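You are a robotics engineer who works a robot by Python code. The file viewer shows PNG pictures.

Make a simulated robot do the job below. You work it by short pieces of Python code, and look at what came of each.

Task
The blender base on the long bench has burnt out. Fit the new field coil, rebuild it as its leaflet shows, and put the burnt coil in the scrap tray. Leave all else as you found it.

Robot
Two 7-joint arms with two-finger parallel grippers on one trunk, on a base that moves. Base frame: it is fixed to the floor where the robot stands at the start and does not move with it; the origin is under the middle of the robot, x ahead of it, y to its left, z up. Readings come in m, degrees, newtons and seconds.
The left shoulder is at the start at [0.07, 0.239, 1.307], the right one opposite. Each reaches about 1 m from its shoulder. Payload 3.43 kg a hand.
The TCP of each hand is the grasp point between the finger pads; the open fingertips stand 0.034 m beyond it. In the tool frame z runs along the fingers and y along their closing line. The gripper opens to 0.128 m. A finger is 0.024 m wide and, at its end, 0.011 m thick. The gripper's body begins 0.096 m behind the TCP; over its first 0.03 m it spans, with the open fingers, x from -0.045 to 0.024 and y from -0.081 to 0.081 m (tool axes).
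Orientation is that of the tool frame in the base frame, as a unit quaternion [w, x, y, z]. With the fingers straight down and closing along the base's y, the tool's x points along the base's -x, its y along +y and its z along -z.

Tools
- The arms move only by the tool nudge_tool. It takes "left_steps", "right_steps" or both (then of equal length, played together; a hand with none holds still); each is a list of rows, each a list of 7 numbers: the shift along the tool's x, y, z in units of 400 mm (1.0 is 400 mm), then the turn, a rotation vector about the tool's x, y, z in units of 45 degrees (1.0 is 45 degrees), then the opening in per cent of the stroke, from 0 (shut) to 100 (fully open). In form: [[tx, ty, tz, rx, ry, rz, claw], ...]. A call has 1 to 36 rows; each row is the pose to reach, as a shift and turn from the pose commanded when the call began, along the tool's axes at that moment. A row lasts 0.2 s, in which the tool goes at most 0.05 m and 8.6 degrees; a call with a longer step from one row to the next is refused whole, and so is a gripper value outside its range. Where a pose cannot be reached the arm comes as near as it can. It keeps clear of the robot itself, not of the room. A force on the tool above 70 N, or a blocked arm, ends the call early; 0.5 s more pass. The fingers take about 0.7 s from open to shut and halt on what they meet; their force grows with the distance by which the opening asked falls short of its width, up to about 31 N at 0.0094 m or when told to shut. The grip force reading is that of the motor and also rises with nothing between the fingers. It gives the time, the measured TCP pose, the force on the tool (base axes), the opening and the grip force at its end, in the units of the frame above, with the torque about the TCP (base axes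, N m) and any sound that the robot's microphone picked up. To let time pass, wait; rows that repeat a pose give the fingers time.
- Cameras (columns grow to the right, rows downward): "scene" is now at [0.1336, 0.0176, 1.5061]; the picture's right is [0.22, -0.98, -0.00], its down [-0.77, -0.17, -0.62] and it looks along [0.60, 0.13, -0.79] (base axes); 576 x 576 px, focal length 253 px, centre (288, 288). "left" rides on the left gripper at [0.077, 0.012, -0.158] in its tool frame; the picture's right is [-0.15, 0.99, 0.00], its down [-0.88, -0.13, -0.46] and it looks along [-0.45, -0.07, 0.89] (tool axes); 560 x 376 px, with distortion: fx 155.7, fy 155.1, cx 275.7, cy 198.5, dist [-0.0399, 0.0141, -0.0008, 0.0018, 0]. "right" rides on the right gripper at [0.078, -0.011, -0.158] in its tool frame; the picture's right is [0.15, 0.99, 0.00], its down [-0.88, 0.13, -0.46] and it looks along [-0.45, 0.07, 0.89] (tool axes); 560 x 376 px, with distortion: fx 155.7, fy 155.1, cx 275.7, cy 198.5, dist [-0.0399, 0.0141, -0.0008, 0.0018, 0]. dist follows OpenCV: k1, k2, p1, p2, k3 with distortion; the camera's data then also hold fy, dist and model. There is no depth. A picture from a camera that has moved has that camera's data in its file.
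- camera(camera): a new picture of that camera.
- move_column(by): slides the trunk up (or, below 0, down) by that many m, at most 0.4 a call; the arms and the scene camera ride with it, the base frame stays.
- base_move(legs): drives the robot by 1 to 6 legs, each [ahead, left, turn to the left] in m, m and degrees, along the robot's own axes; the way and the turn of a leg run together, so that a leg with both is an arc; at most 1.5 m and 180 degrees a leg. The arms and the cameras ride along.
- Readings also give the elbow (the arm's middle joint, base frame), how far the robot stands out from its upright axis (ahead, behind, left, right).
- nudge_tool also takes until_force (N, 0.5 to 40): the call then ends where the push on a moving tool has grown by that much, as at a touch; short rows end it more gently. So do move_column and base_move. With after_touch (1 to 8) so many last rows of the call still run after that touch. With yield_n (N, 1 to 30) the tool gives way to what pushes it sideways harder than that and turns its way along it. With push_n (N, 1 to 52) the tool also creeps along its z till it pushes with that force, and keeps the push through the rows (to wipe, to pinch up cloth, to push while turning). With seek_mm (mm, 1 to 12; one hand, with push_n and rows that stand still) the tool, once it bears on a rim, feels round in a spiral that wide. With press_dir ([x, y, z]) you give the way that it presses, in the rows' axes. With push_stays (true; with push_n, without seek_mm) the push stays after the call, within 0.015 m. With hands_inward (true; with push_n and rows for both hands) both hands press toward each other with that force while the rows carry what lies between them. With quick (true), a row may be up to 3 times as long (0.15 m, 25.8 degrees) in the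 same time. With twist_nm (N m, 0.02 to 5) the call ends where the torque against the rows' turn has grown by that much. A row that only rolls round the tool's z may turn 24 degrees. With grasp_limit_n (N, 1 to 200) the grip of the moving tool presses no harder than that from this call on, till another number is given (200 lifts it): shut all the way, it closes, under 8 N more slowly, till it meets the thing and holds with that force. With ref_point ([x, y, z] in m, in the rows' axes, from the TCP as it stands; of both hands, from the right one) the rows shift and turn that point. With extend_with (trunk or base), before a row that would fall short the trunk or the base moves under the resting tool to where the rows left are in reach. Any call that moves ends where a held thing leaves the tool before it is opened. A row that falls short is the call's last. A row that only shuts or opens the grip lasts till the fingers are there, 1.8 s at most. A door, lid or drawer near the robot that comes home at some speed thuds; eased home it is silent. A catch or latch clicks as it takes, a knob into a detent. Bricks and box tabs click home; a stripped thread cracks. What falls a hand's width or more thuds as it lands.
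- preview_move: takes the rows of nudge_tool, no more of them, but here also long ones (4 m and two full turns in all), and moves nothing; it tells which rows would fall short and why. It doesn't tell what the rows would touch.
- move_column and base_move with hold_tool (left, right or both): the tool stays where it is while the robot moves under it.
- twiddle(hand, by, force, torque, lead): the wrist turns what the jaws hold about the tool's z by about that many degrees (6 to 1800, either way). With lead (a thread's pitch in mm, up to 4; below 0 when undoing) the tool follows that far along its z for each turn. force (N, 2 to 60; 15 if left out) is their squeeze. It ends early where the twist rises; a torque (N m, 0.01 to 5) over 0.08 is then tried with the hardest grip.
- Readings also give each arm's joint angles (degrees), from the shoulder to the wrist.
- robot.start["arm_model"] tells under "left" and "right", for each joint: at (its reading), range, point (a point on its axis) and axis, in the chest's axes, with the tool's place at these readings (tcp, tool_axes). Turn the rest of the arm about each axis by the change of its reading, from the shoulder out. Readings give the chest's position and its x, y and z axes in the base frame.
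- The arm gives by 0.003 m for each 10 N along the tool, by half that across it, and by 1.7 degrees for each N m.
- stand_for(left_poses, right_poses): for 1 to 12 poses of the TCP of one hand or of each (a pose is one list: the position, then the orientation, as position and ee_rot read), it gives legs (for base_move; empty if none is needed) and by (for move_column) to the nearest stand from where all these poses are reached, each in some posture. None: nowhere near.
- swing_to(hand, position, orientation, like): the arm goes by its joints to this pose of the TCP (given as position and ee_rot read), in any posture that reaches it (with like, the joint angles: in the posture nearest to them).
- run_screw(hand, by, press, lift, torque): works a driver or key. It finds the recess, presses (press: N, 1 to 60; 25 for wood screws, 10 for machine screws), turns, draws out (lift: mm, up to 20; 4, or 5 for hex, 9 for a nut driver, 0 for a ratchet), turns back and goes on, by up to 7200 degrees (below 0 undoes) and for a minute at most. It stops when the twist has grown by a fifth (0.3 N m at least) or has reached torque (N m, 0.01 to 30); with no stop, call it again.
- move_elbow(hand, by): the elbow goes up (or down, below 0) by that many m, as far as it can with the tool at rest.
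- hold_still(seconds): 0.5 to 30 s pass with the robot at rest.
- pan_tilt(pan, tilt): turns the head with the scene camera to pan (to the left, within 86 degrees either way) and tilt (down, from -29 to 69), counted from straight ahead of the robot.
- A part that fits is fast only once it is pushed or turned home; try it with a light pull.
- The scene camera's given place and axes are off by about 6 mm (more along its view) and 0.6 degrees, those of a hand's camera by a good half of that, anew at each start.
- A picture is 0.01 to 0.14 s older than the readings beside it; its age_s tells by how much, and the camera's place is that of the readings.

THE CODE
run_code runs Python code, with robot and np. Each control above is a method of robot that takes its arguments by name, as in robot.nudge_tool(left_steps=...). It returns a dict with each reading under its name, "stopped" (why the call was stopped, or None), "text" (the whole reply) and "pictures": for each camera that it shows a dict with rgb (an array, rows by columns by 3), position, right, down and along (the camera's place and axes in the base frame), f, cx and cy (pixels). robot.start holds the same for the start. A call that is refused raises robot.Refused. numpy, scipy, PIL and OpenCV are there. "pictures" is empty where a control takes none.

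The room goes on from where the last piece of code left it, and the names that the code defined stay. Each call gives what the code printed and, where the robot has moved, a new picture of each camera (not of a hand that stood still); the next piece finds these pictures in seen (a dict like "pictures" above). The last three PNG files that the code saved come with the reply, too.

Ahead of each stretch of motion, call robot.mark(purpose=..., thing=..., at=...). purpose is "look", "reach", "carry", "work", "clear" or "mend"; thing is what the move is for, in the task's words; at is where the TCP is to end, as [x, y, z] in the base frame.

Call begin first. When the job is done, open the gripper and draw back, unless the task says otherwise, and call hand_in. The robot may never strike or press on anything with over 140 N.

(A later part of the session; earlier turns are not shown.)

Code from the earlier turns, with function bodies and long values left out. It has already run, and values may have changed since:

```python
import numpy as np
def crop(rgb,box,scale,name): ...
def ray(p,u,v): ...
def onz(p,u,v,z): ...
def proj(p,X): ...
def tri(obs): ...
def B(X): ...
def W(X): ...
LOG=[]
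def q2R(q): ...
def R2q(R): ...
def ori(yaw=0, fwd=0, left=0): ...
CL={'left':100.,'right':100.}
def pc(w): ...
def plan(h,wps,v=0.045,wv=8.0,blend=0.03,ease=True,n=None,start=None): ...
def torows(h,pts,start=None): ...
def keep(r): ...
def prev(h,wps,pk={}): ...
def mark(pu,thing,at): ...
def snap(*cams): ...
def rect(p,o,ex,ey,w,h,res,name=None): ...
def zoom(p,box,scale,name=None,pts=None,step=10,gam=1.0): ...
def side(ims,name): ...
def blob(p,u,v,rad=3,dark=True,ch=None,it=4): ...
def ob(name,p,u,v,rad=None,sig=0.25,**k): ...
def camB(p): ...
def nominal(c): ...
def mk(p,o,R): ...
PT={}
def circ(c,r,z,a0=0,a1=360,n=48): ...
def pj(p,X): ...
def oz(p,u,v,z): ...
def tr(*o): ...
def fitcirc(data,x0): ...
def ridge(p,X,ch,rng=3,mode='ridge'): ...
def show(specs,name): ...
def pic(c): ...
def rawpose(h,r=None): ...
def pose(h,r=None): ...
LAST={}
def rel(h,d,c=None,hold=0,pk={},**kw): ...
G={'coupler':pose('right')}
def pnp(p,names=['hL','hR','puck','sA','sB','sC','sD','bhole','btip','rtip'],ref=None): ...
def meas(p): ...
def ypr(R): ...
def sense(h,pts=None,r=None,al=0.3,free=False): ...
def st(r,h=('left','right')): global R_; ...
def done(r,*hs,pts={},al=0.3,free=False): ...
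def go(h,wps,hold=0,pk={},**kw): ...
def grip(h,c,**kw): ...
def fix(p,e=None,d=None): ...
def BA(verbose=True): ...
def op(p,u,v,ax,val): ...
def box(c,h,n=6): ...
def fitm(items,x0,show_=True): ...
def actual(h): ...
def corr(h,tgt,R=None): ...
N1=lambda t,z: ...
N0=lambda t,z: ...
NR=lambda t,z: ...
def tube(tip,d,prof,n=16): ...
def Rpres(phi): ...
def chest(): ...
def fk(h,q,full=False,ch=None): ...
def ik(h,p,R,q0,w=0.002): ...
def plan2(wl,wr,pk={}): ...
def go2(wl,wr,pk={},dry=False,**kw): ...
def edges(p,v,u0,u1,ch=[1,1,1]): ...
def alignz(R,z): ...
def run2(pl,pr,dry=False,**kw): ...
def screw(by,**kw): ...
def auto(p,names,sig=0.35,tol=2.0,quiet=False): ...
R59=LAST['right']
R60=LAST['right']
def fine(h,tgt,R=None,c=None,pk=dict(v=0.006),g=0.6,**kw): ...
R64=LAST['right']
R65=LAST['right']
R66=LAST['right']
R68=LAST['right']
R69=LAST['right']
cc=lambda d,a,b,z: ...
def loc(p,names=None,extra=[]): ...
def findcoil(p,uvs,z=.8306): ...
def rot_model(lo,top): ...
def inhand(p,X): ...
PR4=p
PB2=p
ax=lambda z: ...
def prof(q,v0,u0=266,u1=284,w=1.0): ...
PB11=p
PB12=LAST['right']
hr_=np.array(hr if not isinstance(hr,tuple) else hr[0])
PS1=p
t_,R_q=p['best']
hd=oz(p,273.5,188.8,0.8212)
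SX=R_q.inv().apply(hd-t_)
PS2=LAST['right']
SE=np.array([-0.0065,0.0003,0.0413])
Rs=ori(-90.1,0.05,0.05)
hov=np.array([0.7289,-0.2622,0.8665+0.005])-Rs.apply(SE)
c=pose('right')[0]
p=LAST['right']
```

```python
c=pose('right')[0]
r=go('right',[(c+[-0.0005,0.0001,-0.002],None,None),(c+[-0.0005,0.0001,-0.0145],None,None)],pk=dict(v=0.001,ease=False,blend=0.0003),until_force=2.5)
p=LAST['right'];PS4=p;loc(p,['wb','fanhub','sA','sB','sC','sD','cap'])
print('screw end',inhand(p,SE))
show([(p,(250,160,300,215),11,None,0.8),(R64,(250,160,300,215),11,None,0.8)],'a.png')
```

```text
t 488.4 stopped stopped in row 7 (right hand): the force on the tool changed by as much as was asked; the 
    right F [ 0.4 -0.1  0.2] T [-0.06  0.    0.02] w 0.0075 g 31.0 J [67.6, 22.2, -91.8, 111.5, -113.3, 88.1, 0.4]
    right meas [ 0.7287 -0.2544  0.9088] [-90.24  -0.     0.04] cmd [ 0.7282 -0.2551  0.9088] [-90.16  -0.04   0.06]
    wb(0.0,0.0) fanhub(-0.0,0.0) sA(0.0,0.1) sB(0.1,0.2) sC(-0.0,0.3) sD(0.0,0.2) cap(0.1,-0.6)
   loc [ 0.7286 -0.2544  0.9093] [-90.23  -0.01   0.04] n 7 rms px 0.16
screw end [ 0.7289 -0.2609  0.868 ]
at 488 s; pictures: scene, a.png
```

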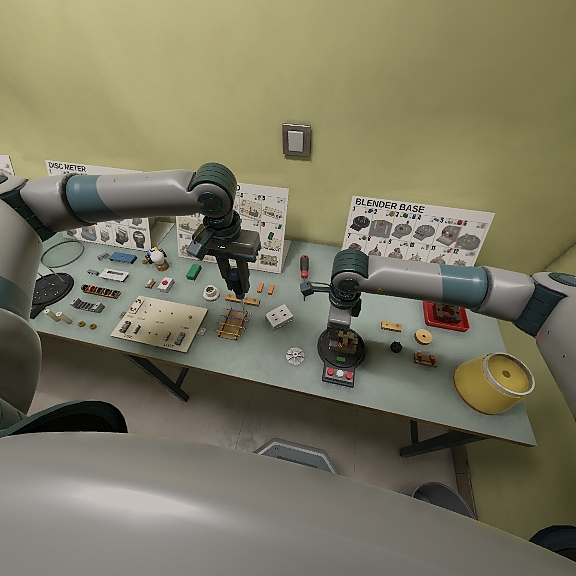

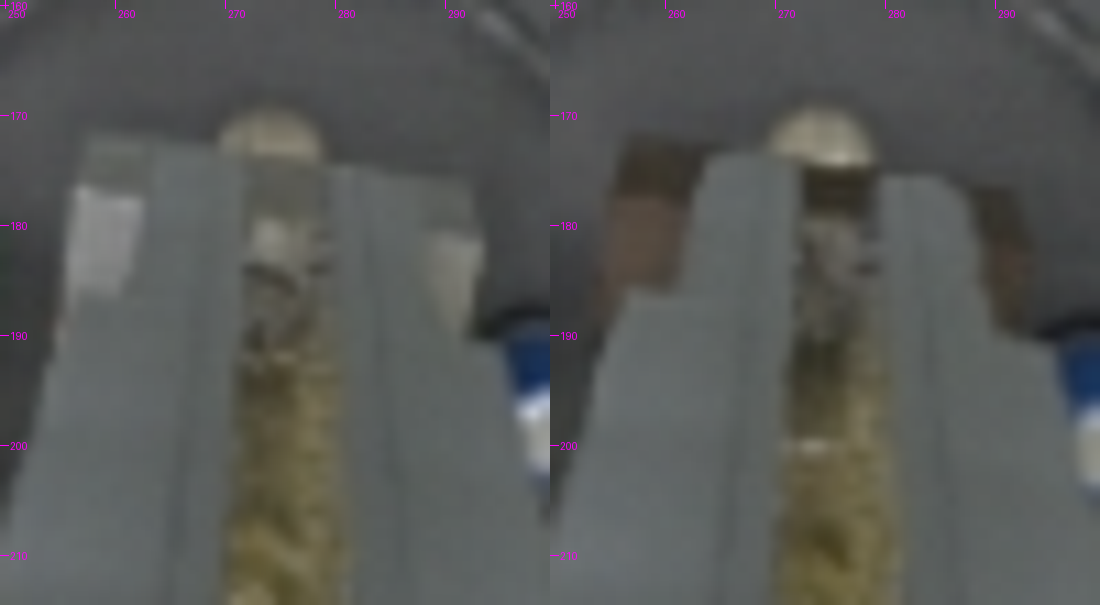

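```python
r=rel('right',[0,-0.0012,0],pk=dict(n=7,ease=False),hold=7,push_n=2.5)
p=LAST['right'];PS5=p;loc(p,['wb','fanhub','sA','sB','sC','sD','cap'])
print('screw end',inhand(p,SE))
show([(p,(250,160,300,215),11,None,0.8),(R64,(250,160,300,215),11,None,0.8)],'a.png')
```

```text
t 491.4 stopped 
    right F [-0.   0.9  3.3] T [0.01 0.04 0.01] w 0.0075 g 31.0 J [67.4, 22.3, -92.0, 111.4, -113.6, 87.8, 0.1]
    right meas [ 0.7284 -0.2552  0.9067] [-90.22   0.03   0.12] cmd [ 0.7284 -0.2552  0.9067] [-90.22   0.03   0.12]
    wb(-0.4,0.2) fanhub(-0.2,-0.3) sA(0.5,-0.7) sB(0.4,-0.6) sC(0.5,-0.8) sD(0.4,-0.8) cap(0.0,-0.5)
   loc [ 0.7283 -0.2557  0.9062] [-90.21   0.03   0.1 ] n 7 rms px 0.17
screw end [ 0.7286 -0.2621  0.8649]
at 491 s; pictures: scene, right, a.png
```

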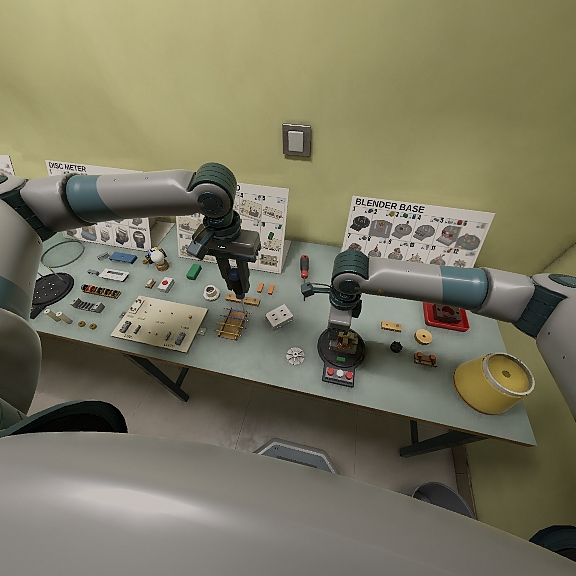

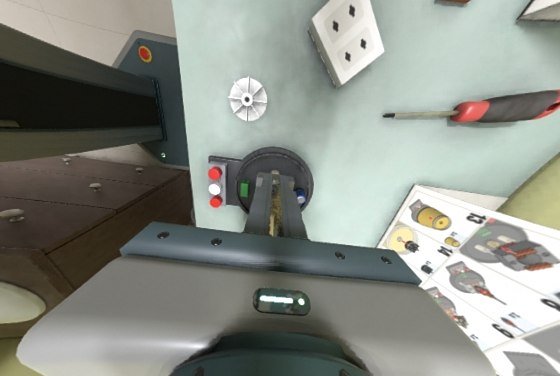

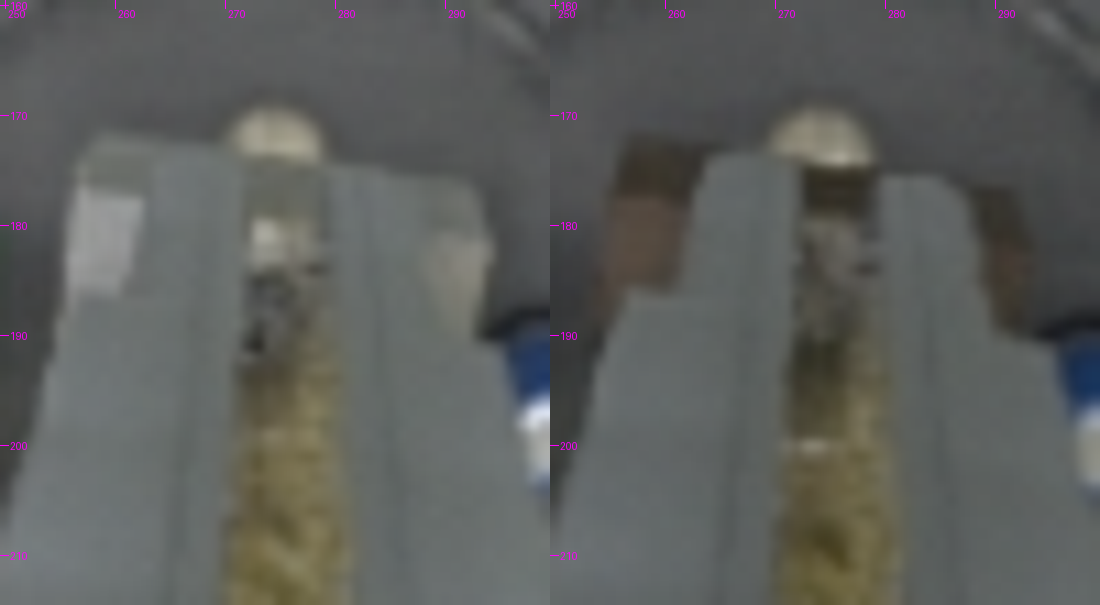

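```python
r=rel('right',[0.0009,-0.0001,0],pk=dict(n=7,ease=False),hold=6,push_n=2.5)
p=LAST['right'];PS6=p;loc(p,['wb','fanhub','sA','sB','sC','sD','cap'])
print('screw end',inhand(p,SE))
show([(p,(250,160,300,215),11,None,0.8),(R64,(250,160,300,215),11,None,0.8)],'a.png')
```

```text
t 494.2 stopped 
    right F [-0.6  0.5  1.6] T [0.03 0.03 0.02] w 0.0075 g 31.0 J [67.4, 22.4, -91.9, 111.2, -113.6, 87.7, 0.0]
    right meas [ 0.7291 -0.2563  0.9065] [-90.18   0.     0.07] cmd [ 0.7291 -0.2563  0.9065] [-90.18   0.     0.07]
    wb(-0.2,0.6) fanhub(-0.1,0.6) sA(-0.0,0.4) sB(-0.0,0.5) sD(0.0,0.6) cap(0.2,0.2)
   loc [ 0.7289 -0.2559  0.9062] [-90.2    0.     0.08] n 6 rms px 0.14
screw end [ 0.7292 -0.2623  0.8649]
at 494 s; pictures: scene, a.png
```

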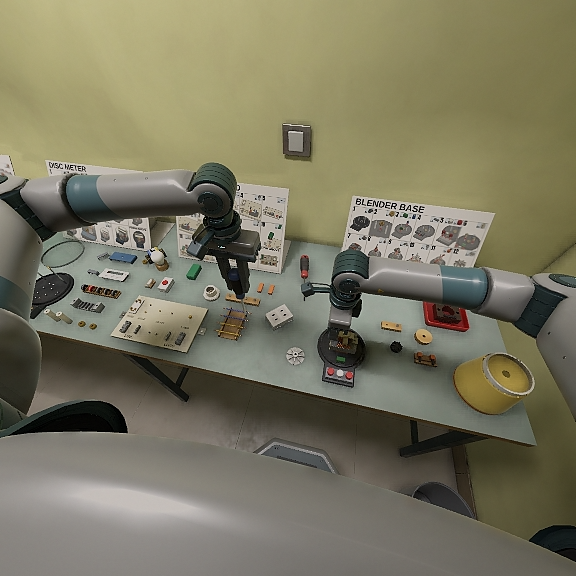

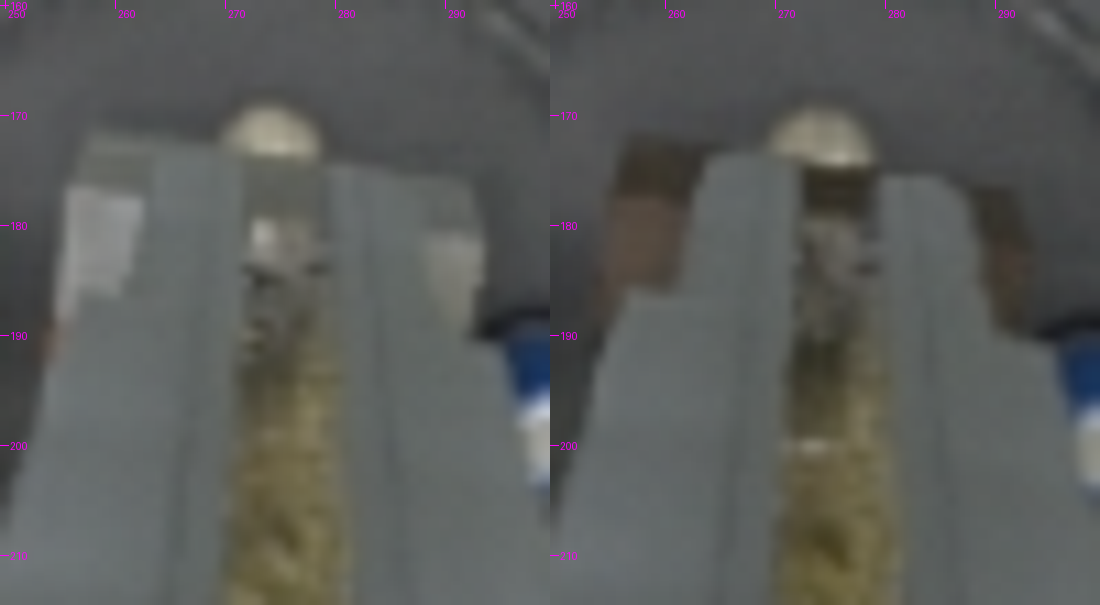

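```python
r=rel('right',[-0.0002,-0.0009,0],pk=dict(n=7,ease=False),hold=5,push_n=2.5)
p=LAST['right'];PS7=p;loc(p,['wb','fanhub','sA','sB','sC','sD','cap'])
print('screw end',inhand(p,SE))
show([(p,(250,160,300,215),11,None,0.8),(R64,(250,160,300,215),11,None,0.8)],'a.png')
```

```text
t 496.8 stopped 
    right F [1.3 2.5 2.5] T [ 0.11 -0.04  0.  ] w 0.0075 g 31.1 J [67.3, 22.6, -91.9, 111.5, -113.7, 87.5, 0.0]
    right meas [ 0.7291 -0.2567  0.9064] [-90.19  -0.13   0.31] cmd [ 0.7291 -0.2567  0.9064] [-90.19  -0.13   0.31]
    wb(-0.2,0.4) fanhub(-0.2,0.2) sA(0.0,0.2) sB(-0.0,0.2) sD(-0.0,0.3) cap(0.1,-0.2)
   loc [ 0.7291 -0.2565  0.9063] [-90.19  -0.14   0.31] n 6 rms px 0.15
screw end [ 0.7294 -0.2628  0.865 ]
at 497 s; pictures: scene, a.png
```

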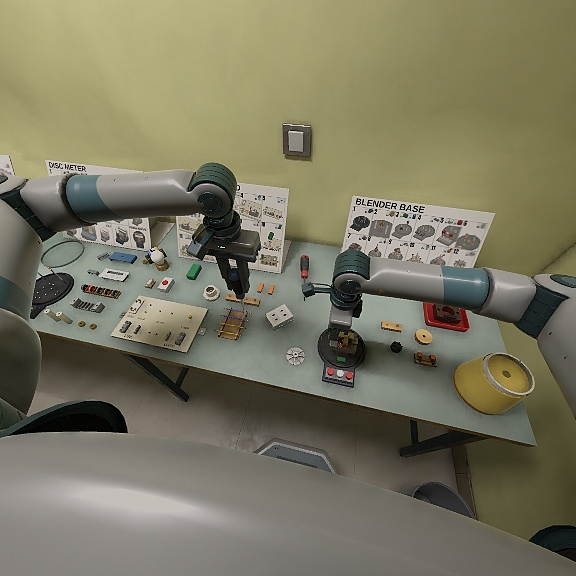

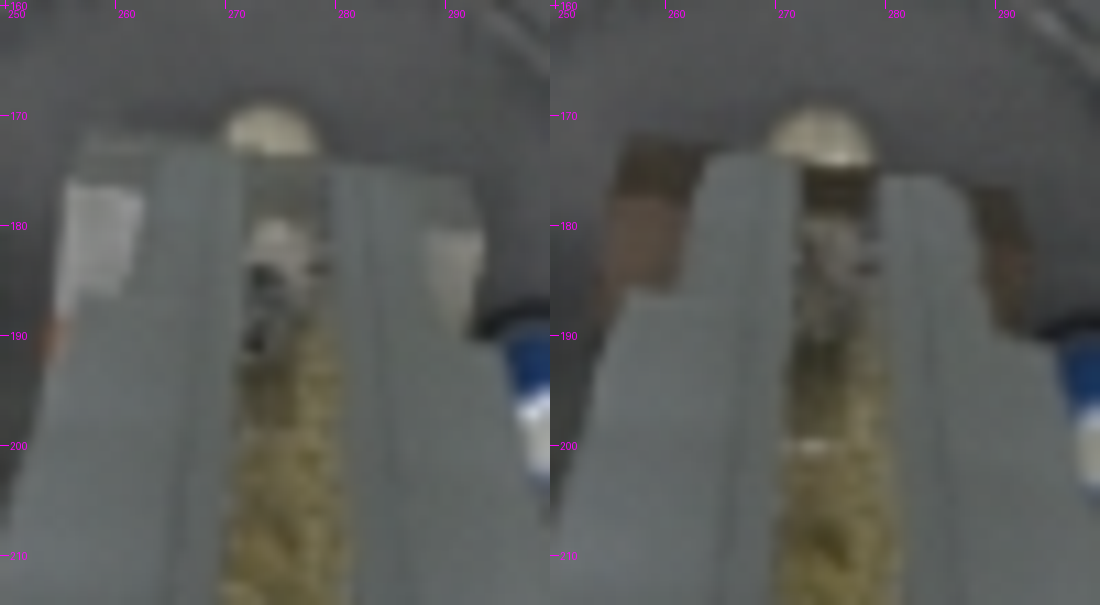

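```python
def M2(): return [circ([0.7289,-0.2621],0.0021,0.8627,n=10)]
show([(PB11,(270,151,286,167),22,None,1.0),(PB12,(270,151,286,167),22,None,1.0),(PB12,(270,151,286,167),22,M2(),1.0)],'a.png')
q=PR4;u,v=pj(q,PT['uL'])[0].astype(int)
q2=PS1;u2,v2=pj(q2,PT['uR'])[0].astype(int)
q3=PB2;u3,v3=pj(q3,PT['uR'])[0].astype(int)
show([(q,(u-8,v-8,u+8,v+8),22,M2(),1.0),(q2,(u2-10,v2-10,u2+14,v2+10),18,[circ(PT['uR'],0.0021,0.8627,n=10),circ(PT['uR'],0.0027,0.8665,n=14)],1.0),(q3,(u3-10,v3-8,u3+10,v3+8),22,[circ(PT['uR'],0.0021,0.8627,n=10)],1.0)],'b.png')
```

```text
at 497 s; pictures: a.png, b.png
```

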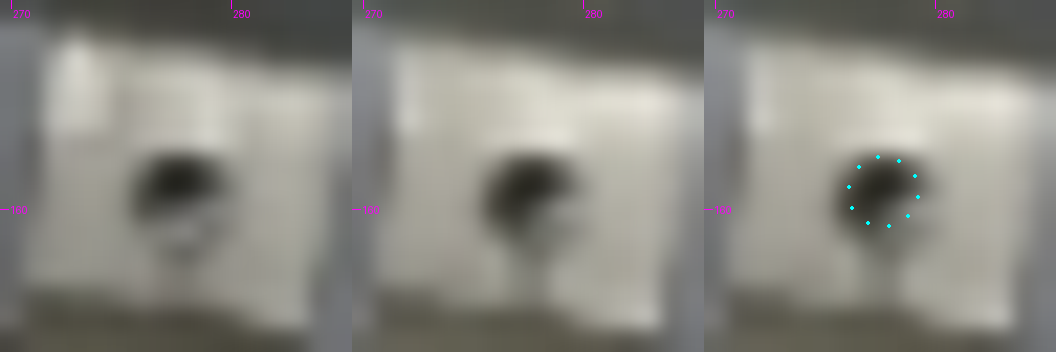

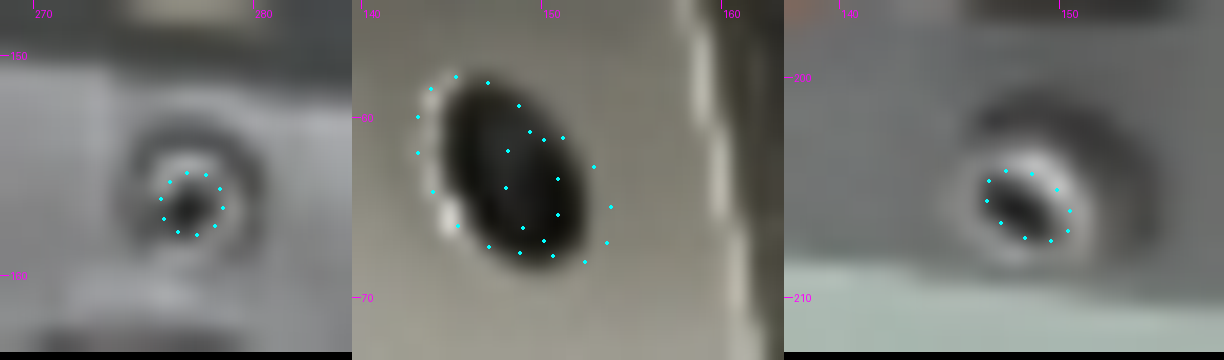

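```python
for i,x in enumerate(LOG):
    if 50<=i<=82:
        extra=[l for l in x['text'].split('\n') if not l.startswith(('left_','right_','clock','trunk','robot x','stands','chest','head ','left joints','right joints','stopped in'))]
        print(i,x['clock'],'L',B(np.array(x['left_position'])).round(4),'R',B(np.array(x['right_position'])).round(4),x['right_gripper_width'],B(np.array(x['right_ft_force'])).round(1),(x['stopped'] or '')[:40],'|'.join(extra)[:330])
```

```text
50 273.2 L [ 0.7277 -0.3197  1.0436] R [ 0.7835 -0.5512  0.9056] 0.0201 [ 0.2 -0.1 -0.5]  turned: -684.0
51 322.4 L [ 0.7297 -0.3195  1.0455] R [ 0.7836 -0.5513  0.9056] 0.0201 [ 0.6  0.1 -0.5]  turned: -1000.0
52 327.4 L [0.7326 0.0021 1.0499] R [ 0.7272 -0.3304  0.9296] 0.0185 [-0.4 -0.8  0.1]  
53 329.4 L [0.7309 0.0013 1.0511] R [ 0.7292 -0.3253  0.9071] 0.0157 [-0.6  0.   0.8]  
54 330.9 L [0.7309 0.0013 1.0511] R [ 0.7284 -0.3258  0.9009] 0.0157 [ 0.7 -0.9  0.8]  
55 331.4 L [0.7307 0.0015 1.0511] R [ 0.7285 -0.3262  0.901 ] 0.0081 [-1.3 -0.3 -0.3]  
56 333.0 L [0.7307 0.0013 1.0511] R [ 0.7289 -0.3264  0.9049] 0.0081 [-2.7  0.2  0. ]  
57 334.7 L [0.7309 0.0014 1.051 ] R [ 0.7285 -0.3252  0.9195] 0.0081 [-0.2  0.4 -0.8]  
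58 337.6 L [0.7309 0.0009 1.0512] R [ 0.8368 -0.4642  0.8638] 0.0081 [ 0.6 -0.4  0.6]  
59 338.8 L [0.7308 0.001  1.0511] R [ 0.8378 -0.46    0.8592] 0.0081 [-0.1 -0.4 -0.8]  
60 339.4 L [0.7309 0.0009 1.0511] R [ 0.8375 -0.4608  0.8572] 0.0081 [ 0.1  0.6 -0.2]  
61 340.2 L [0.7308 0.0009 1.0512] R [ 0.837  -0.4643  0.8571] 0.0081 [ 0.5 -0.5 -0.5]  
62 341.2 L [0.731 0.001 1.051] R [ 0.8372 -0.4643  0.8566] 0.0081 [ 0.3  0.3 -1.2] stopped in row 3 (right hand): the force 
63 342.1 L [0.7309 0.0009 1.0511] R [ 0.838  -0.4619  0.8566] 0.0081 [-0.1  0.1  0.1]  
64 343.4 L [0.731 0.001 1.051] R [ 0.8378 -0.4615  0.8572] 0.0081 [-0.1  0.8  0.2] stopped in row 4 (right hand): the force 
65 347.2 L [0.7305 0.0011 1.0514] R [ 0.8372 -0.4626  0.8503] 0.0081 [0.6 0.3 5.3]  
66 348.2 L [0.7309 0.0009 1.0512] R [ 0.8372 -0.4628  0.8502] 0.0161 [ 0.1 -0.2  0.3]  
67 351.6 L [0.7309 0.0017 1.051 ] R [ 0.727  -0.2528  0.9275] 0.0161 [-0.6  0.5  0.3]  
68 353.5 L [0.7309 0.0017 1.051 ] R [ 0.7284 -0.2571  0.9061] 0.0161 [0.3 0.2 0.3]  
69 354.5 L [0.7309 0.0017 1.051 ] R [ 0.7297 -0.2555  0.9027] 0.0161 [-0.4  0.3  0. ]  
70 355.0 L [0.7308 0.0018 1.051 ] R [ 0.7298 -0.2558  0.9027] 0.008 [1.2 0.5 0.9]  
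71 357.6 L [0.7309 0.0017 1.051 ] R [ 0.7308 -0.2551  0.9182] 0.008 [-0.6 -0.6  0.6]  
72 360.6 L [0.7308 0.001  1.0512] R [ 0.8382 -0.418   0.8606] 0.008 [ 0.6 -1.3  0.4]  
73 361.5 L [0.7308 0.0011 1.0511] R [ 0.8358 -0.419   0.8565] 0.008 [ 0.1 -0.6  0.7]  
74 365.3 L [0.7307 0.0013 1.0511] R [ 0.8374 -0.4192  0.8509] 0.008 [-0.7  1.5  2.7]  
75 366.1 L [0.7308 0.001  1.0512] R [ 0.8372 -0.4203  0.8494] 0.0157 [-0.9 -0.4 -0.5]  
76 368.8 L [0.7308 0.0015 1.0511] R [ 0.7304 -0.2925  0.921 ] 0.0662 [-0.   0.1  0.2]  
77 370.5 L [0.7309 0.0015 1.051 ] R [ 0.7284 -0.2892  0.9083] 0.0606 [ 0.  -0.1  0.3]  
78 371.2 L [0.7309 0.0015 1.051 ] R [ 0.7285 -0.289   0.9085] 0.0516 [ 0.2 -0.3 -1. ]  
79 372.7 L [0.7309 0.0015 1.051 ] R [ 0.7295 -0.2898  0.9183] 0.0516 [ 1.   0.6 -1.1]  
80 375.8 L [0.7309 0.0015 1.051 ] R [ 0.7287 -0.2911  0.9668] 0.0516 [ 0.6 -0.2  0. ]  
81 378.6 L [0.7309 0.0017 1.051 ] R [ 0.8658 -0.2908  0.861 ] 0.0516 [-0.7 -0.6  0.3]  
82 381.2 L [0.731  0.0016 1.0508] R [ 0.8661 -0.289   0.8494] 0.0516 [-0.2 -1.3  0.7] stopped in row 11 (right hand): the forc
at 497 s; pictures: none, as the robot has not moved
```

```python
for i,x in enumerate(LOG):
    if 38<=i<=51:
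        extra=[l for l in x['text'].split('\n') if not l.startswith(('left_','right_','clock','trunk','robot x','stands','chest','head ','left joints','right joints','stopped in'))]
        print(i,x['clock'],'L',B(np.array(x['left_position'])).round(4),B(np.array(x['left_ft_force'])).round(1),(x['stopped'] or '')[:140],'|'.join(extra)[:330])
```

```text
38 85.9 L [0.7497 0.0718 1.0195] [ 0.8 -0.5  0.6]  
39 93.2 L [ 0.8637 -0.1856  1.149 ] [-0.1 -0.  -0.7]  
40 95.1 L [ 0.863  -0.1871  1.0715] [-0.5  0.3 -0.1]  
41 96.2 L [ 0.8653 -0.185   1.0652] [ 0.2 -0.1  0.1]  
42 96.7 L [ 0.8655 -0.1849  1.0651] [0.1 0.6 0.1]  
43 97.3 L [ 0.8654 -0.1848  1.0647] [-0.4 -0.5  0.3]  
44 102.0 L [ 0.7297 -0.2635  1.0518] [ 0.5 -0.  -1. ]  
45 103.1 L [ 0.7299 -0.2614  1.0446] [-0.4  0.1 -0.9]  
46 166.6 L [ 0.7273 -0.2609  1.0435] [ 0.5 -0.  -0.4]  turned: -493.0
47 215.8 L [ 0.7282 -0.2624  1.0456] [ 0.8 -0.8 -0.9]  turned: -911.0
48 218.4 L [ 0.7275 -0.3176  1.044 ] [-0.8  0.1 -1.3]  
49 219.3 L [ 0.7303 -0.3205  1.0455] [-0.7  0.3 -1.1]  
50 273.2 L [ 0.7277 -0.3197  1.0436] [ 0.7  0.1 -0.7]  turned: -684.0
51 322.4 L [ 0.7297 -0.3195  1.0455] [ 0.1 -0.6 -1.2]  turned: -1000.0
at 497 s; pictures: none, as the robot has not moved
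```

```python
def spiral(h,off,r0=0.0003,r1=0.001,turns=2.5,n=27,lead=4,hold=4,push=2.5,ph=0.0,axes=((1,0,0),(0,1,0)),**kw):
    c,R=pose(h);off=np.array(off,float);e1,e2=np.array(axes,float)
    pts=[(c+off*(i+1)/lead,R,CL[h]) for i in range(lead)]
    for i in range(n):
        k=(i+1)/n;a_=ph+2*np.pi*turns*k;r_=r0+(r1-r0)*k
        pts.append((c+off+r_*(np.cos(a_)*e1+np.sin(a_)*e2),R,CL[h]))
    pts+=[(c+off,R,CL[h])]*hold
    r=robot.nudge_tool(**{h+'_steps':torows(h,pts)},push_n=push,**kw)
    return done(r,h,free=True)
r=spiral('right',[0.0001,0.0015,0])
p=LAST['right'];PS8=p;loc(p,['wb','fanhub','sA','sB','sC','sD','cap'])
SE=np.array([-0.0066,0.0001,0.0425])
print('screw end',inhand(p,SE))
show([(p,(250,160,300,215),11,None,0.8),(R64,(250,160,300,215),11,None,0.8)],'a.png')
```

```text
t 504.1 stopped 
    right F [-1.2  1.   0.5] T [0.01 0.02 0.  ] w 0.0075 g 30.9 J [67.0, 22.3, -92.1, 111.0, -114.0, 87.5, -0.1]
    right meas [ 0.7292 -0.2546  0.9019] [-90.19  -0.02   0.07] cmd [ 0.7292 -0.2546  0.9019] [-90.19  -0.02   0.07]
    wb(0.1,-0.2) fanhub(0.3,-0.4) sA(0.4,-0.6) sB(0.4,-0.6) sD(0.5,-0.5) cap(0.4,-0.7)
   loc [ 0.7289 -0.2552  0.9022] [-90.19  -0.03   0.07] n 6 rms px 0.15
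screw end [ 0.729  -0.2617  0.8597]
at 504 s; pictures: scene, right, a.png
```

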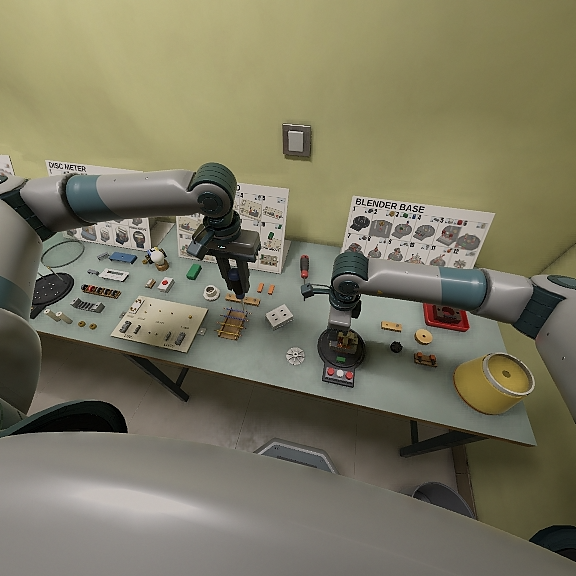

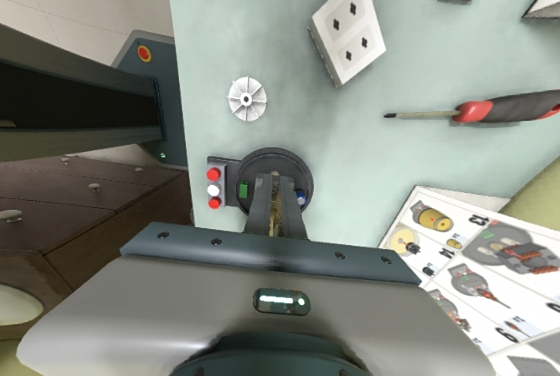

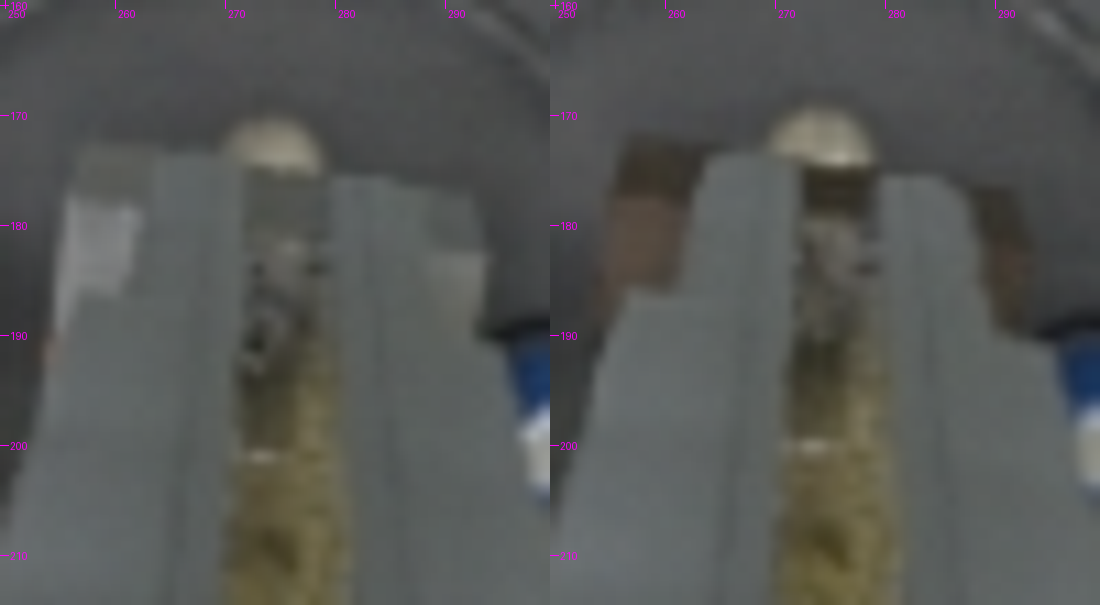

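```python
r=rel('right',[0,0,0],pk=dict(n=1),hold=4,push_n=3)
p=LAST['right'];loc(p,['wb','fanhub','sA','sB','sC','sD','cap']);print('screw end',inhand(p,SE))
G['screwL_in']=p['best']
```

```text
t 505.3 stopped 
    right F [-1.   1.6  2.3] T [ 0.    0.06 -0.01] w 0.0075 g 31.0 J [66.9, 22.2, -92.2, 110.7, -114.1, 87.4, -0.2]
    right meas [ 0.7287 -0.2542  0.9006] [-90.22  -0.02   0.06] cmd [ 0.7287 -0.2542  0.9006] [-90.22  -0.02   0.06]
    wb(-0.4,0.0) fanhub(-0.2,-0.5) sA(0.2,-0.9) sB(0.2,-0.8) sD(0.2,-0.8) cap(0.3,-0.7)
   loc [ 0.7288 -0.2548  0.9005] [-90.24  -0.03   0.05] n 6 rms px 0.19
screw end [ 0.7289 -0.2614  0.858 ]
at 505 s; pictures: scene
```

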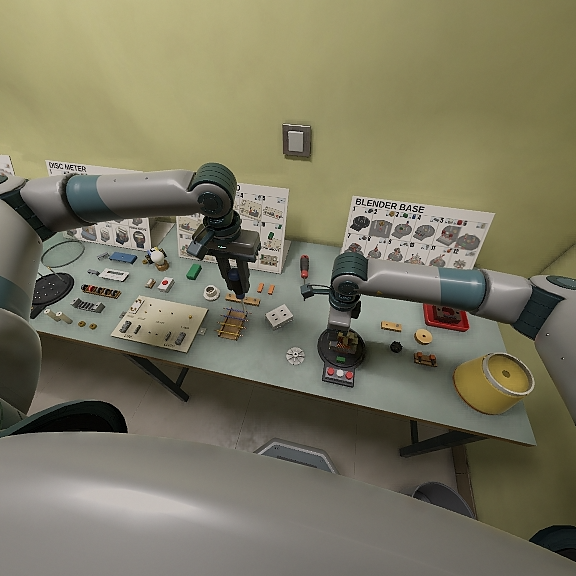

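```python
mark('clear','screw',[0.7288,-0.2545,0.935])
r=grip('right',pc(0.016))
PS9=LAST['right']
mark('reach','screw',[0.8364,-0.4628,0.8497])
c=pose('right')[0]
r=go('right',[(c+[0,0.001,0.04],None,None),((0.77,-0.252,0.95),None,None),((0.815,-0.32,0.94),ori(-90.1),None),((0.8364,-0.4625,0.895),ori(-90.1),pc(0.018)),((0.8364,-0.4625,0.864),ori(-90.1),pc(0.018))],pk=dict(v=0.035,blend=0.012))
p=LAST['right'];PS10=p;loc(p,['cap'])
show([(PS9,(258,170,292,205),14,None,0.8),(p,(258,150,292,190),14,[circ(hr_,0.004,hr_[2],n=12)],0.8)],'a.png')
```

```text
t 506.3 stopped 
    right F [-0.7  1.1  2. ] T [-0.02  0.03 -0.03] w 0.0159 g 0.6 J [66.9, 22.3, -92.2, 110.9, -114.3, 87.3, -0.1]
    right meas [ 0.7287 -0.2545  0.8999] [-90.25  -0.21   0.14] cmd [ 0.7287 -0.2542  0.9006] [-90.22  -0.04   0.07]
t 509.2 stopped 
    right F [ 0.4 -0.5  0.1] T [ 0.02  0.01 -0.02] w 0.0178 g 0.1 J [66.2, 41.5, -89.2, 96.6, -110.0, 77.4, -32.5]
    right meas [ 0.837  -0.4636  0.8675] [-90.16   0.03  -0.15] cmd [ 0.8366 -0.4628  0.865 ] [-90.12   0.01  -0.05]
    
   no landmarks
at 509 s; pictures: scene, right, a.png
```

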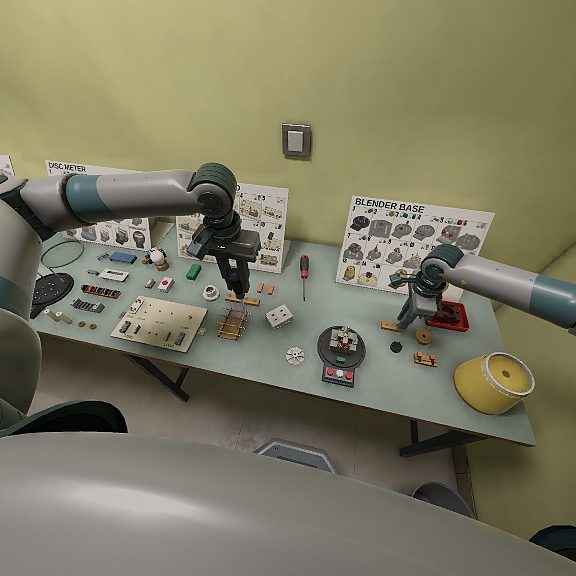

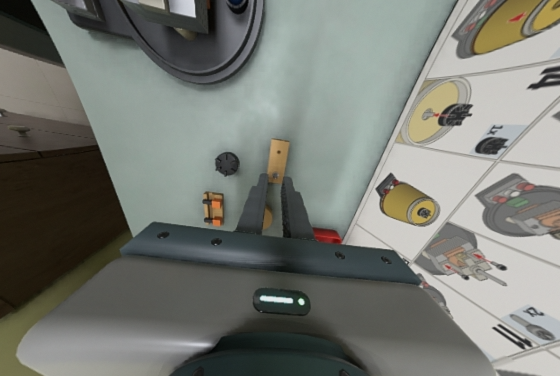

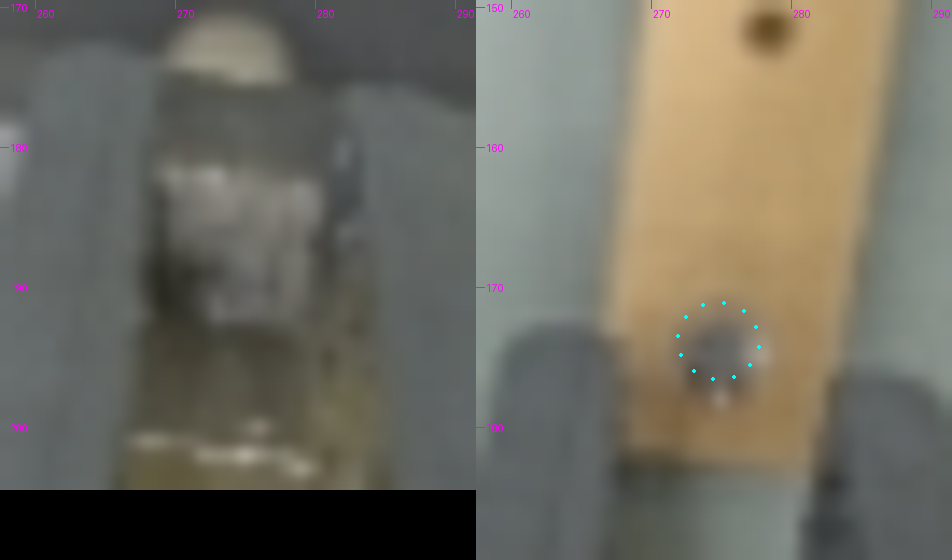

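```python
loc(p,['hL'])
hd=oz(p,275.2,175.0,0.8205);print(hd)
a_=p['best'][0]
d=np.array([hd[0],hd[1]-0.0068,0.8498])-a_;print(d)
r=rel('right',d,c=pc(0.015),pk=dict(v=0.006),until_force=3)
p=LAST['right'];PS11=p;loc(p,['hL'])
show([(R60,(258,150,292,190),14,None,0.8),(p,(258,150,292,190),14,None,0.8)],'a.png')
```

```text
hL(0.1,0.6)
   loc [ 0.8368 -0.463   0.8674] [-90.16   0.03  -0.15] n 1 rms px 0.08
[ 0.8368 -0.4565  0.8205]
[ 0.     -0.0003 -0.0176]
t 510.6 stopped 
    right F [-0.5  0.4  2.2] T [-0.    0.04  0.03] w 0.0158 g 0.1 J [64.7, 40.8, -89.7, 94.7, -111.1, 75.7, -33.2]
    right meas [ 0.8361 -0.4633  0.8464] [-90.14   0.03  -0.15] cmd [ 0.8365 -0.4632  0.8472] [-90.12   0.02  -0.08]
    hL(-0.4,-0.2)
   loc [ 0.8365 -0.4635  0.8465] [-90.14   0.03  -0.15] n 1 rms px 0.05
at 511 s; pictures: scene, right, a.png
```

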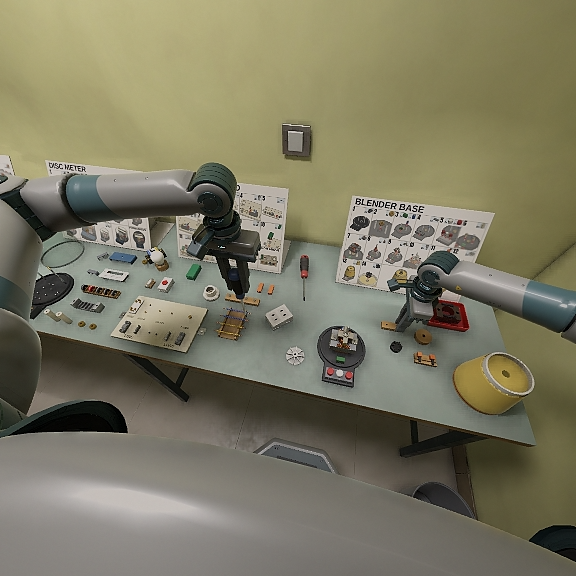

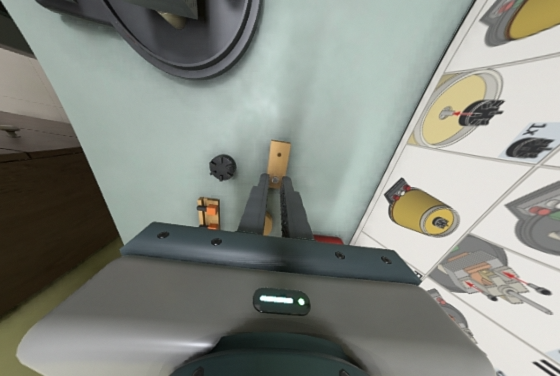

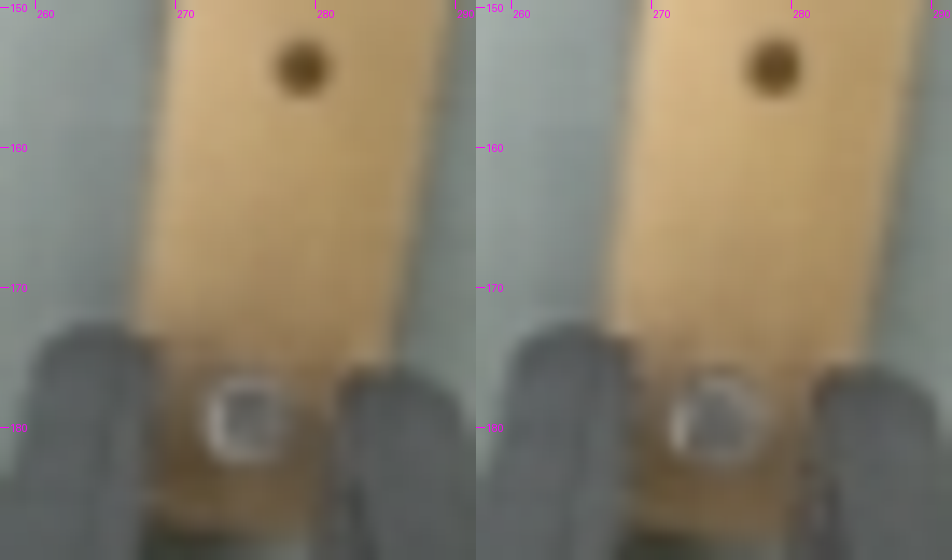

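```python
r=rel('right',[0,0.0002,0.0036],pk=dict(n=2,ease=False))
p=LAST['right'];PS12=p;loc(p,['hL'])
show([(R60,(258,150,292,190),14,None,0.8),(p,(258,150,292,190),14,None,0.8)],'a.png')
```

```text
t 511.6 stopped 
    right F [ 1.2 -0.3  0. ] T [-0.01 -0.02  0.03] w 0.0159 g 0.0 J [64.8, 40.9, -89.6, 94.9, -111.0, 75.9, -33.1]
    right meas [ 0.8365 -0.4626  0.8488] [-90.13   0.07  -0.16] cmd [ 0.8365 -0.4629  0.8502] [-90.13   0.03  -0.1 ]
    hL(0.1,-0.8)
   loc [ 0.8366 -0.4634  0.8489] [-90.13   0.07  -0.17] n 1 rms px 0.08
at 512 s; pictures: scene, a.png
```

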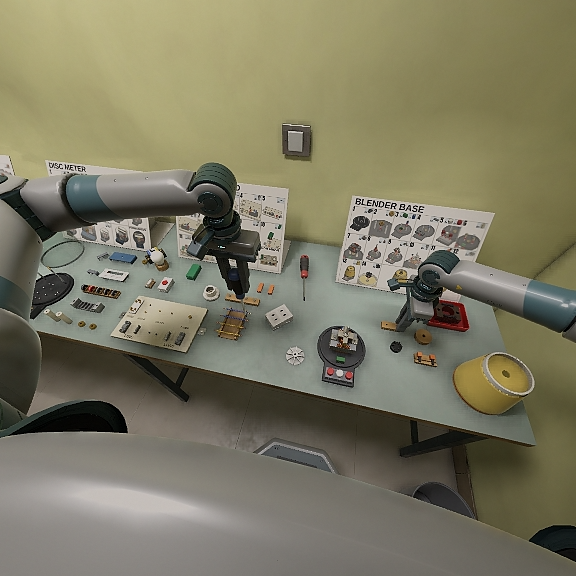

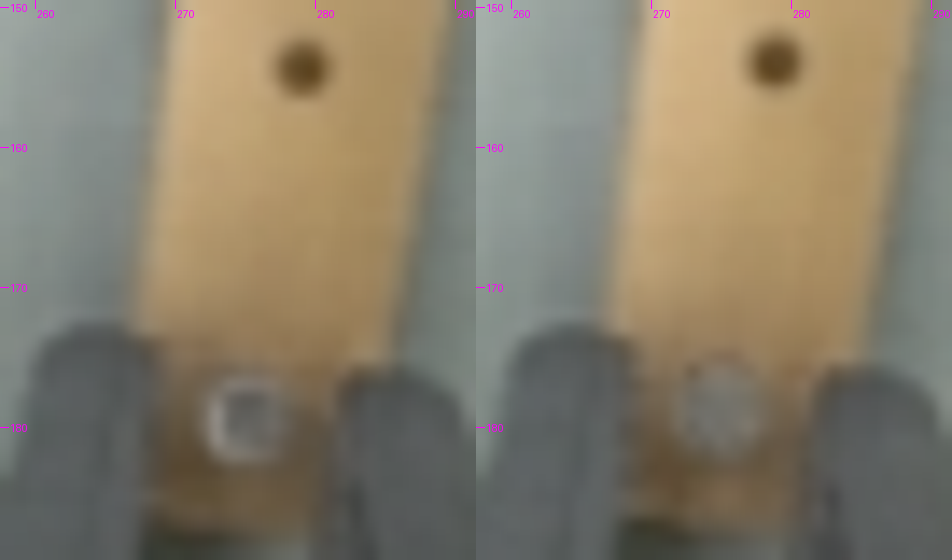

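```python
t_,R_q=p['best'];hd=oz(p,275,178.9,0.8205);print('head',hd,R_q.inv().apply(hd-t_),'hole',R_q.inv().apply(np.array([0.8367,-0.4557,0.806])-t_))
r=grip('right',0)
p=LAST['right'];PS13=p;loc(p,['hL']);t_,R_q=p['best'];print('hole',R_q.inv().apply(np.array([0.8367,-0.4557,0.806])-t_))
show([(R59,(262,168,288,190),16,None,0.7),(p,(262,168,288,190),16,None,0.7)],'a.png')
```

```text
head [ 0.8363 -0.4559  0.8205] [ 0.0076 -0.0003  0.0284] hole [0.0079 0.0002 0.0429]
t 512.2 stopped 
    right F [-0.3  0.5 -0.2] T [ 0.02 -0.03  0.02] w 0.008 g 31.1 J [64.7, 41.2, -89.6, 95.3, -111.5, 75.6, -32.9]
    right meas [ 0.8364 -0.463   0.8485] [-90.17  -0.46  -0.04] cmd [ 0.8365 -0.4629  0.85  ] [-90.13  -0.02  -0.1 ]
    hL(0.1,-0.8)
   loc [ 0.8364 -0.4639  0.8486] [-90.17  -0.46  -0.04] n 1 rms px 0.08
hole [ 0.0082 -0.0001  0.0426]
at 512 s; pictures: scene, right, a.png
```

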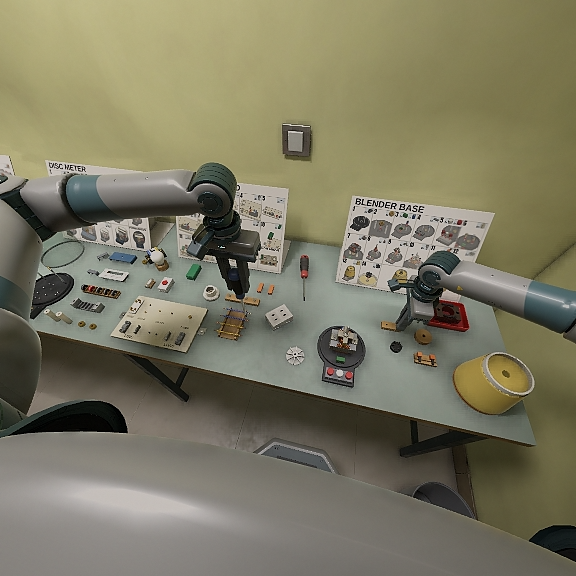

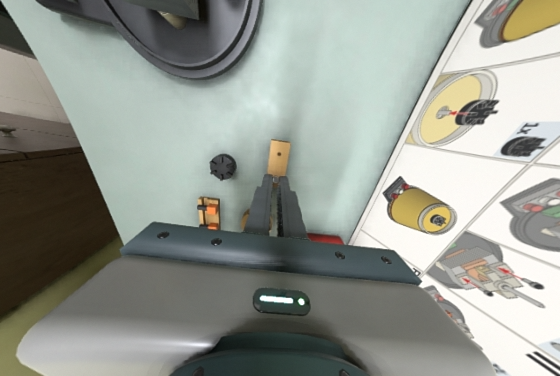

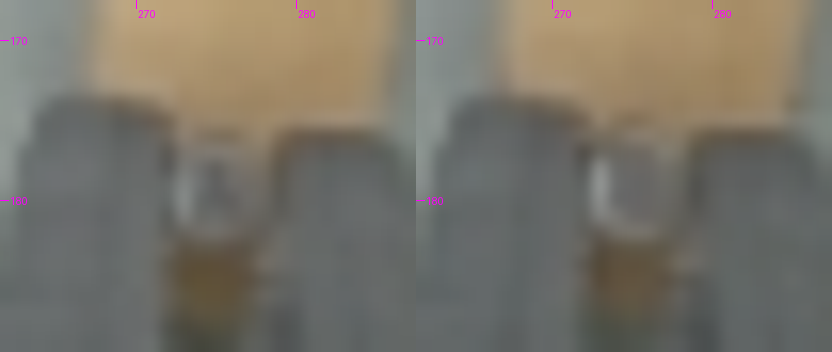

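```python
SE2=np.array([0.0077,0.0001,0.0427])
Rs=ori(-90.15,0.0,0.0)
hov=np.array([0.7289,-0.3192,0.8665+0.004])-Rs.apply(SE2);print(hov)
mark('carry','screw',[hov[0],hov[1],0.9008])
c=pose('right')[0]
r=go('right',[(c+[0,0,0.03],None,None),((0.78,-0.39,0.93),Rs,None),((0.735,-0.338,0.936),Rs,None),((hov[0],hov[1]-0.0005,0.93),Rs,None),(hov,Rs,None)],pk=dict(v=0.028,blend=0.01))
p=LAST['right'];PS14=p;loc(p,['wb','fanhub','sA','sB','sC','sD','cap'])
print('screw end',inhand(p,SE2))
show([(p,(245,120,305,195),11,None,0.8)],'a.png')
```

```text
[ 0.7288 -0.3269  0.9132]
t 514.9 stopped 
    right F [ 0.3 -1.5 -0.4] T [ 0.01  0.02 -0.02] w 0.0079 g 30.5 J [67.1, 32.2, -90.3, 116.5, -113.2, 87.2, -4.9]
    right meas [ 0.7306 -0.3267  0.9129] [-90.17  -0.15   0.23] cmd [ 0.7293 -0.3268  0.9131] [-90.15  -0.05   0.07]
    wb(-0.2,-0.9) fanhub(-0.4,-1.2) cap(-0.2,-1.3)
   loc [ 0.731  -0.3279  0.9133] [-90.19  -0.16   0.22] n 3 rms px 0.17
screw end [ 0.7312 -0.32    0.8706]
at 515 s; pictures: scene, right, a.png
```

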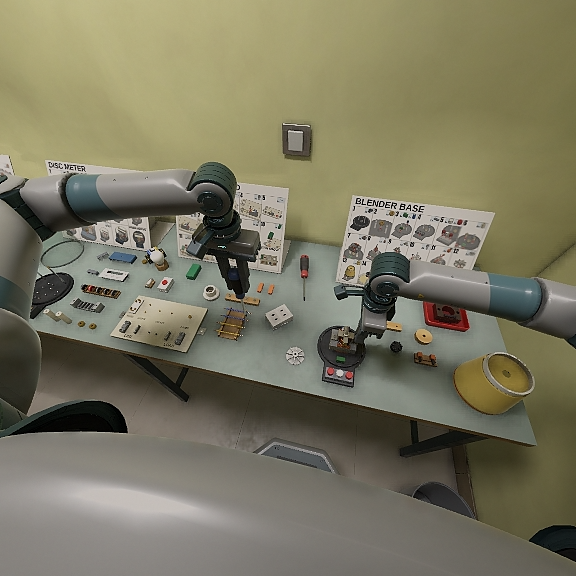

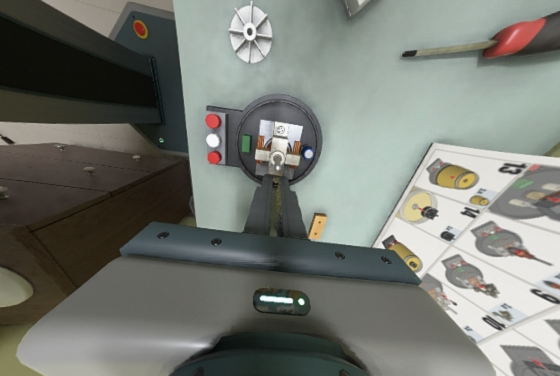

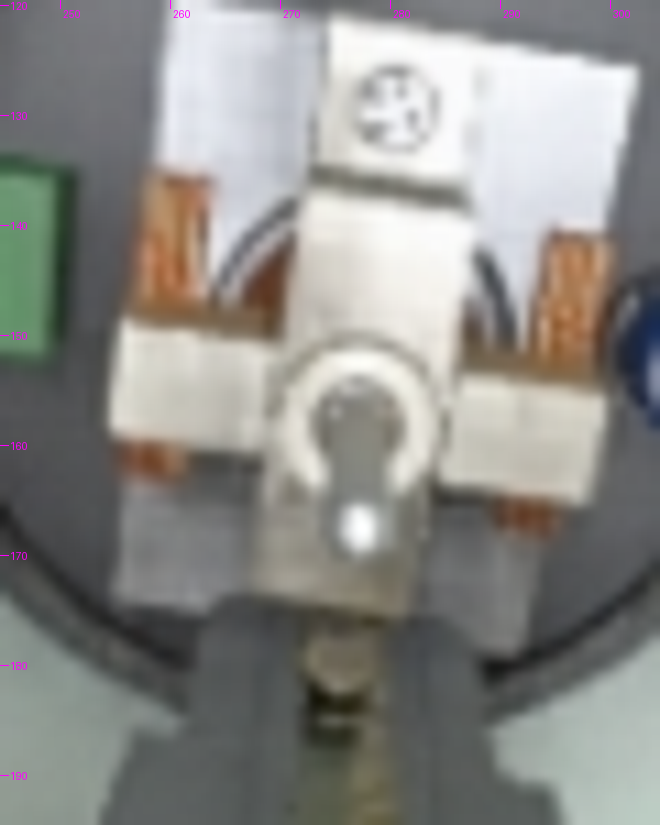

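```python
tb=p['best'][0]
r=fine('right',tb+[-0.0023,0.0008,-0.0024],pk=dict(n=4,ease=False),g=0.5)
p=LAST['right'];PS15=p;loc(p,['wb','fanhub','sA','sB','sC','sD','cap'])
print('screw end',inhand(p,SE2))
def brk(d):
    n_,t_,y_=d['n'],d['t'],d['y']
    f=lambda a,b,z:[n_+a*np.cos(y_)-b*np.sin(y_),t_+a*np.sin(y_)+b*np.cos(y_),z]
    return np.array([f(a,b,0.892) for a in np.linspace(-.0265,.0265,14) for b in(-.0065,.0065)]+[f(a,b,0.892) for a in(-.008,.008) for b in np.linspace(-.021,.021,12)]+[f(a,b,0.8665) for a in(-.008,.008) for b in np.linspace(.021,.0367,5)])
D0=dict(n=0.7288,t=-0.2908,y=0)
show([(p,(245,115,308,195),11,[brk(D0),circ([0.7289,-0.2621],0.004,0.872,n=12),circ([0.7288,-0.2908],0.008,0.899,n=20)],1.2)],'a.png')
```

```text
t 516.1 stopped 
    right F [ 0.2  0.4 -0.2] T [-0.02  0.03 -0.02] w 0.0079 g 31.2 J [66.7, 32.4, -90.5, 117.0, -113.7, 87.2, -4.5]
    right meas [ 0.7269 -0.3274  0.91  ] [-90.21  -0.11   0.2 ] cmd [ 0.7276 -0.3268  0.9105] [-90.17  -0.07   0.11]
    wb(-0.0,-0.6) fanhub(0.2,-0.9) cap(0.1,-0.9)
   loc [ 0.7269 -0.3283  0.9103] [-90.22  -0.11   0.2 ] n 3 rms px 0.14
screw end [ 0.7272 -0.3205  0.8676]
at 516 s; pictures: scene, right, a.png
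```

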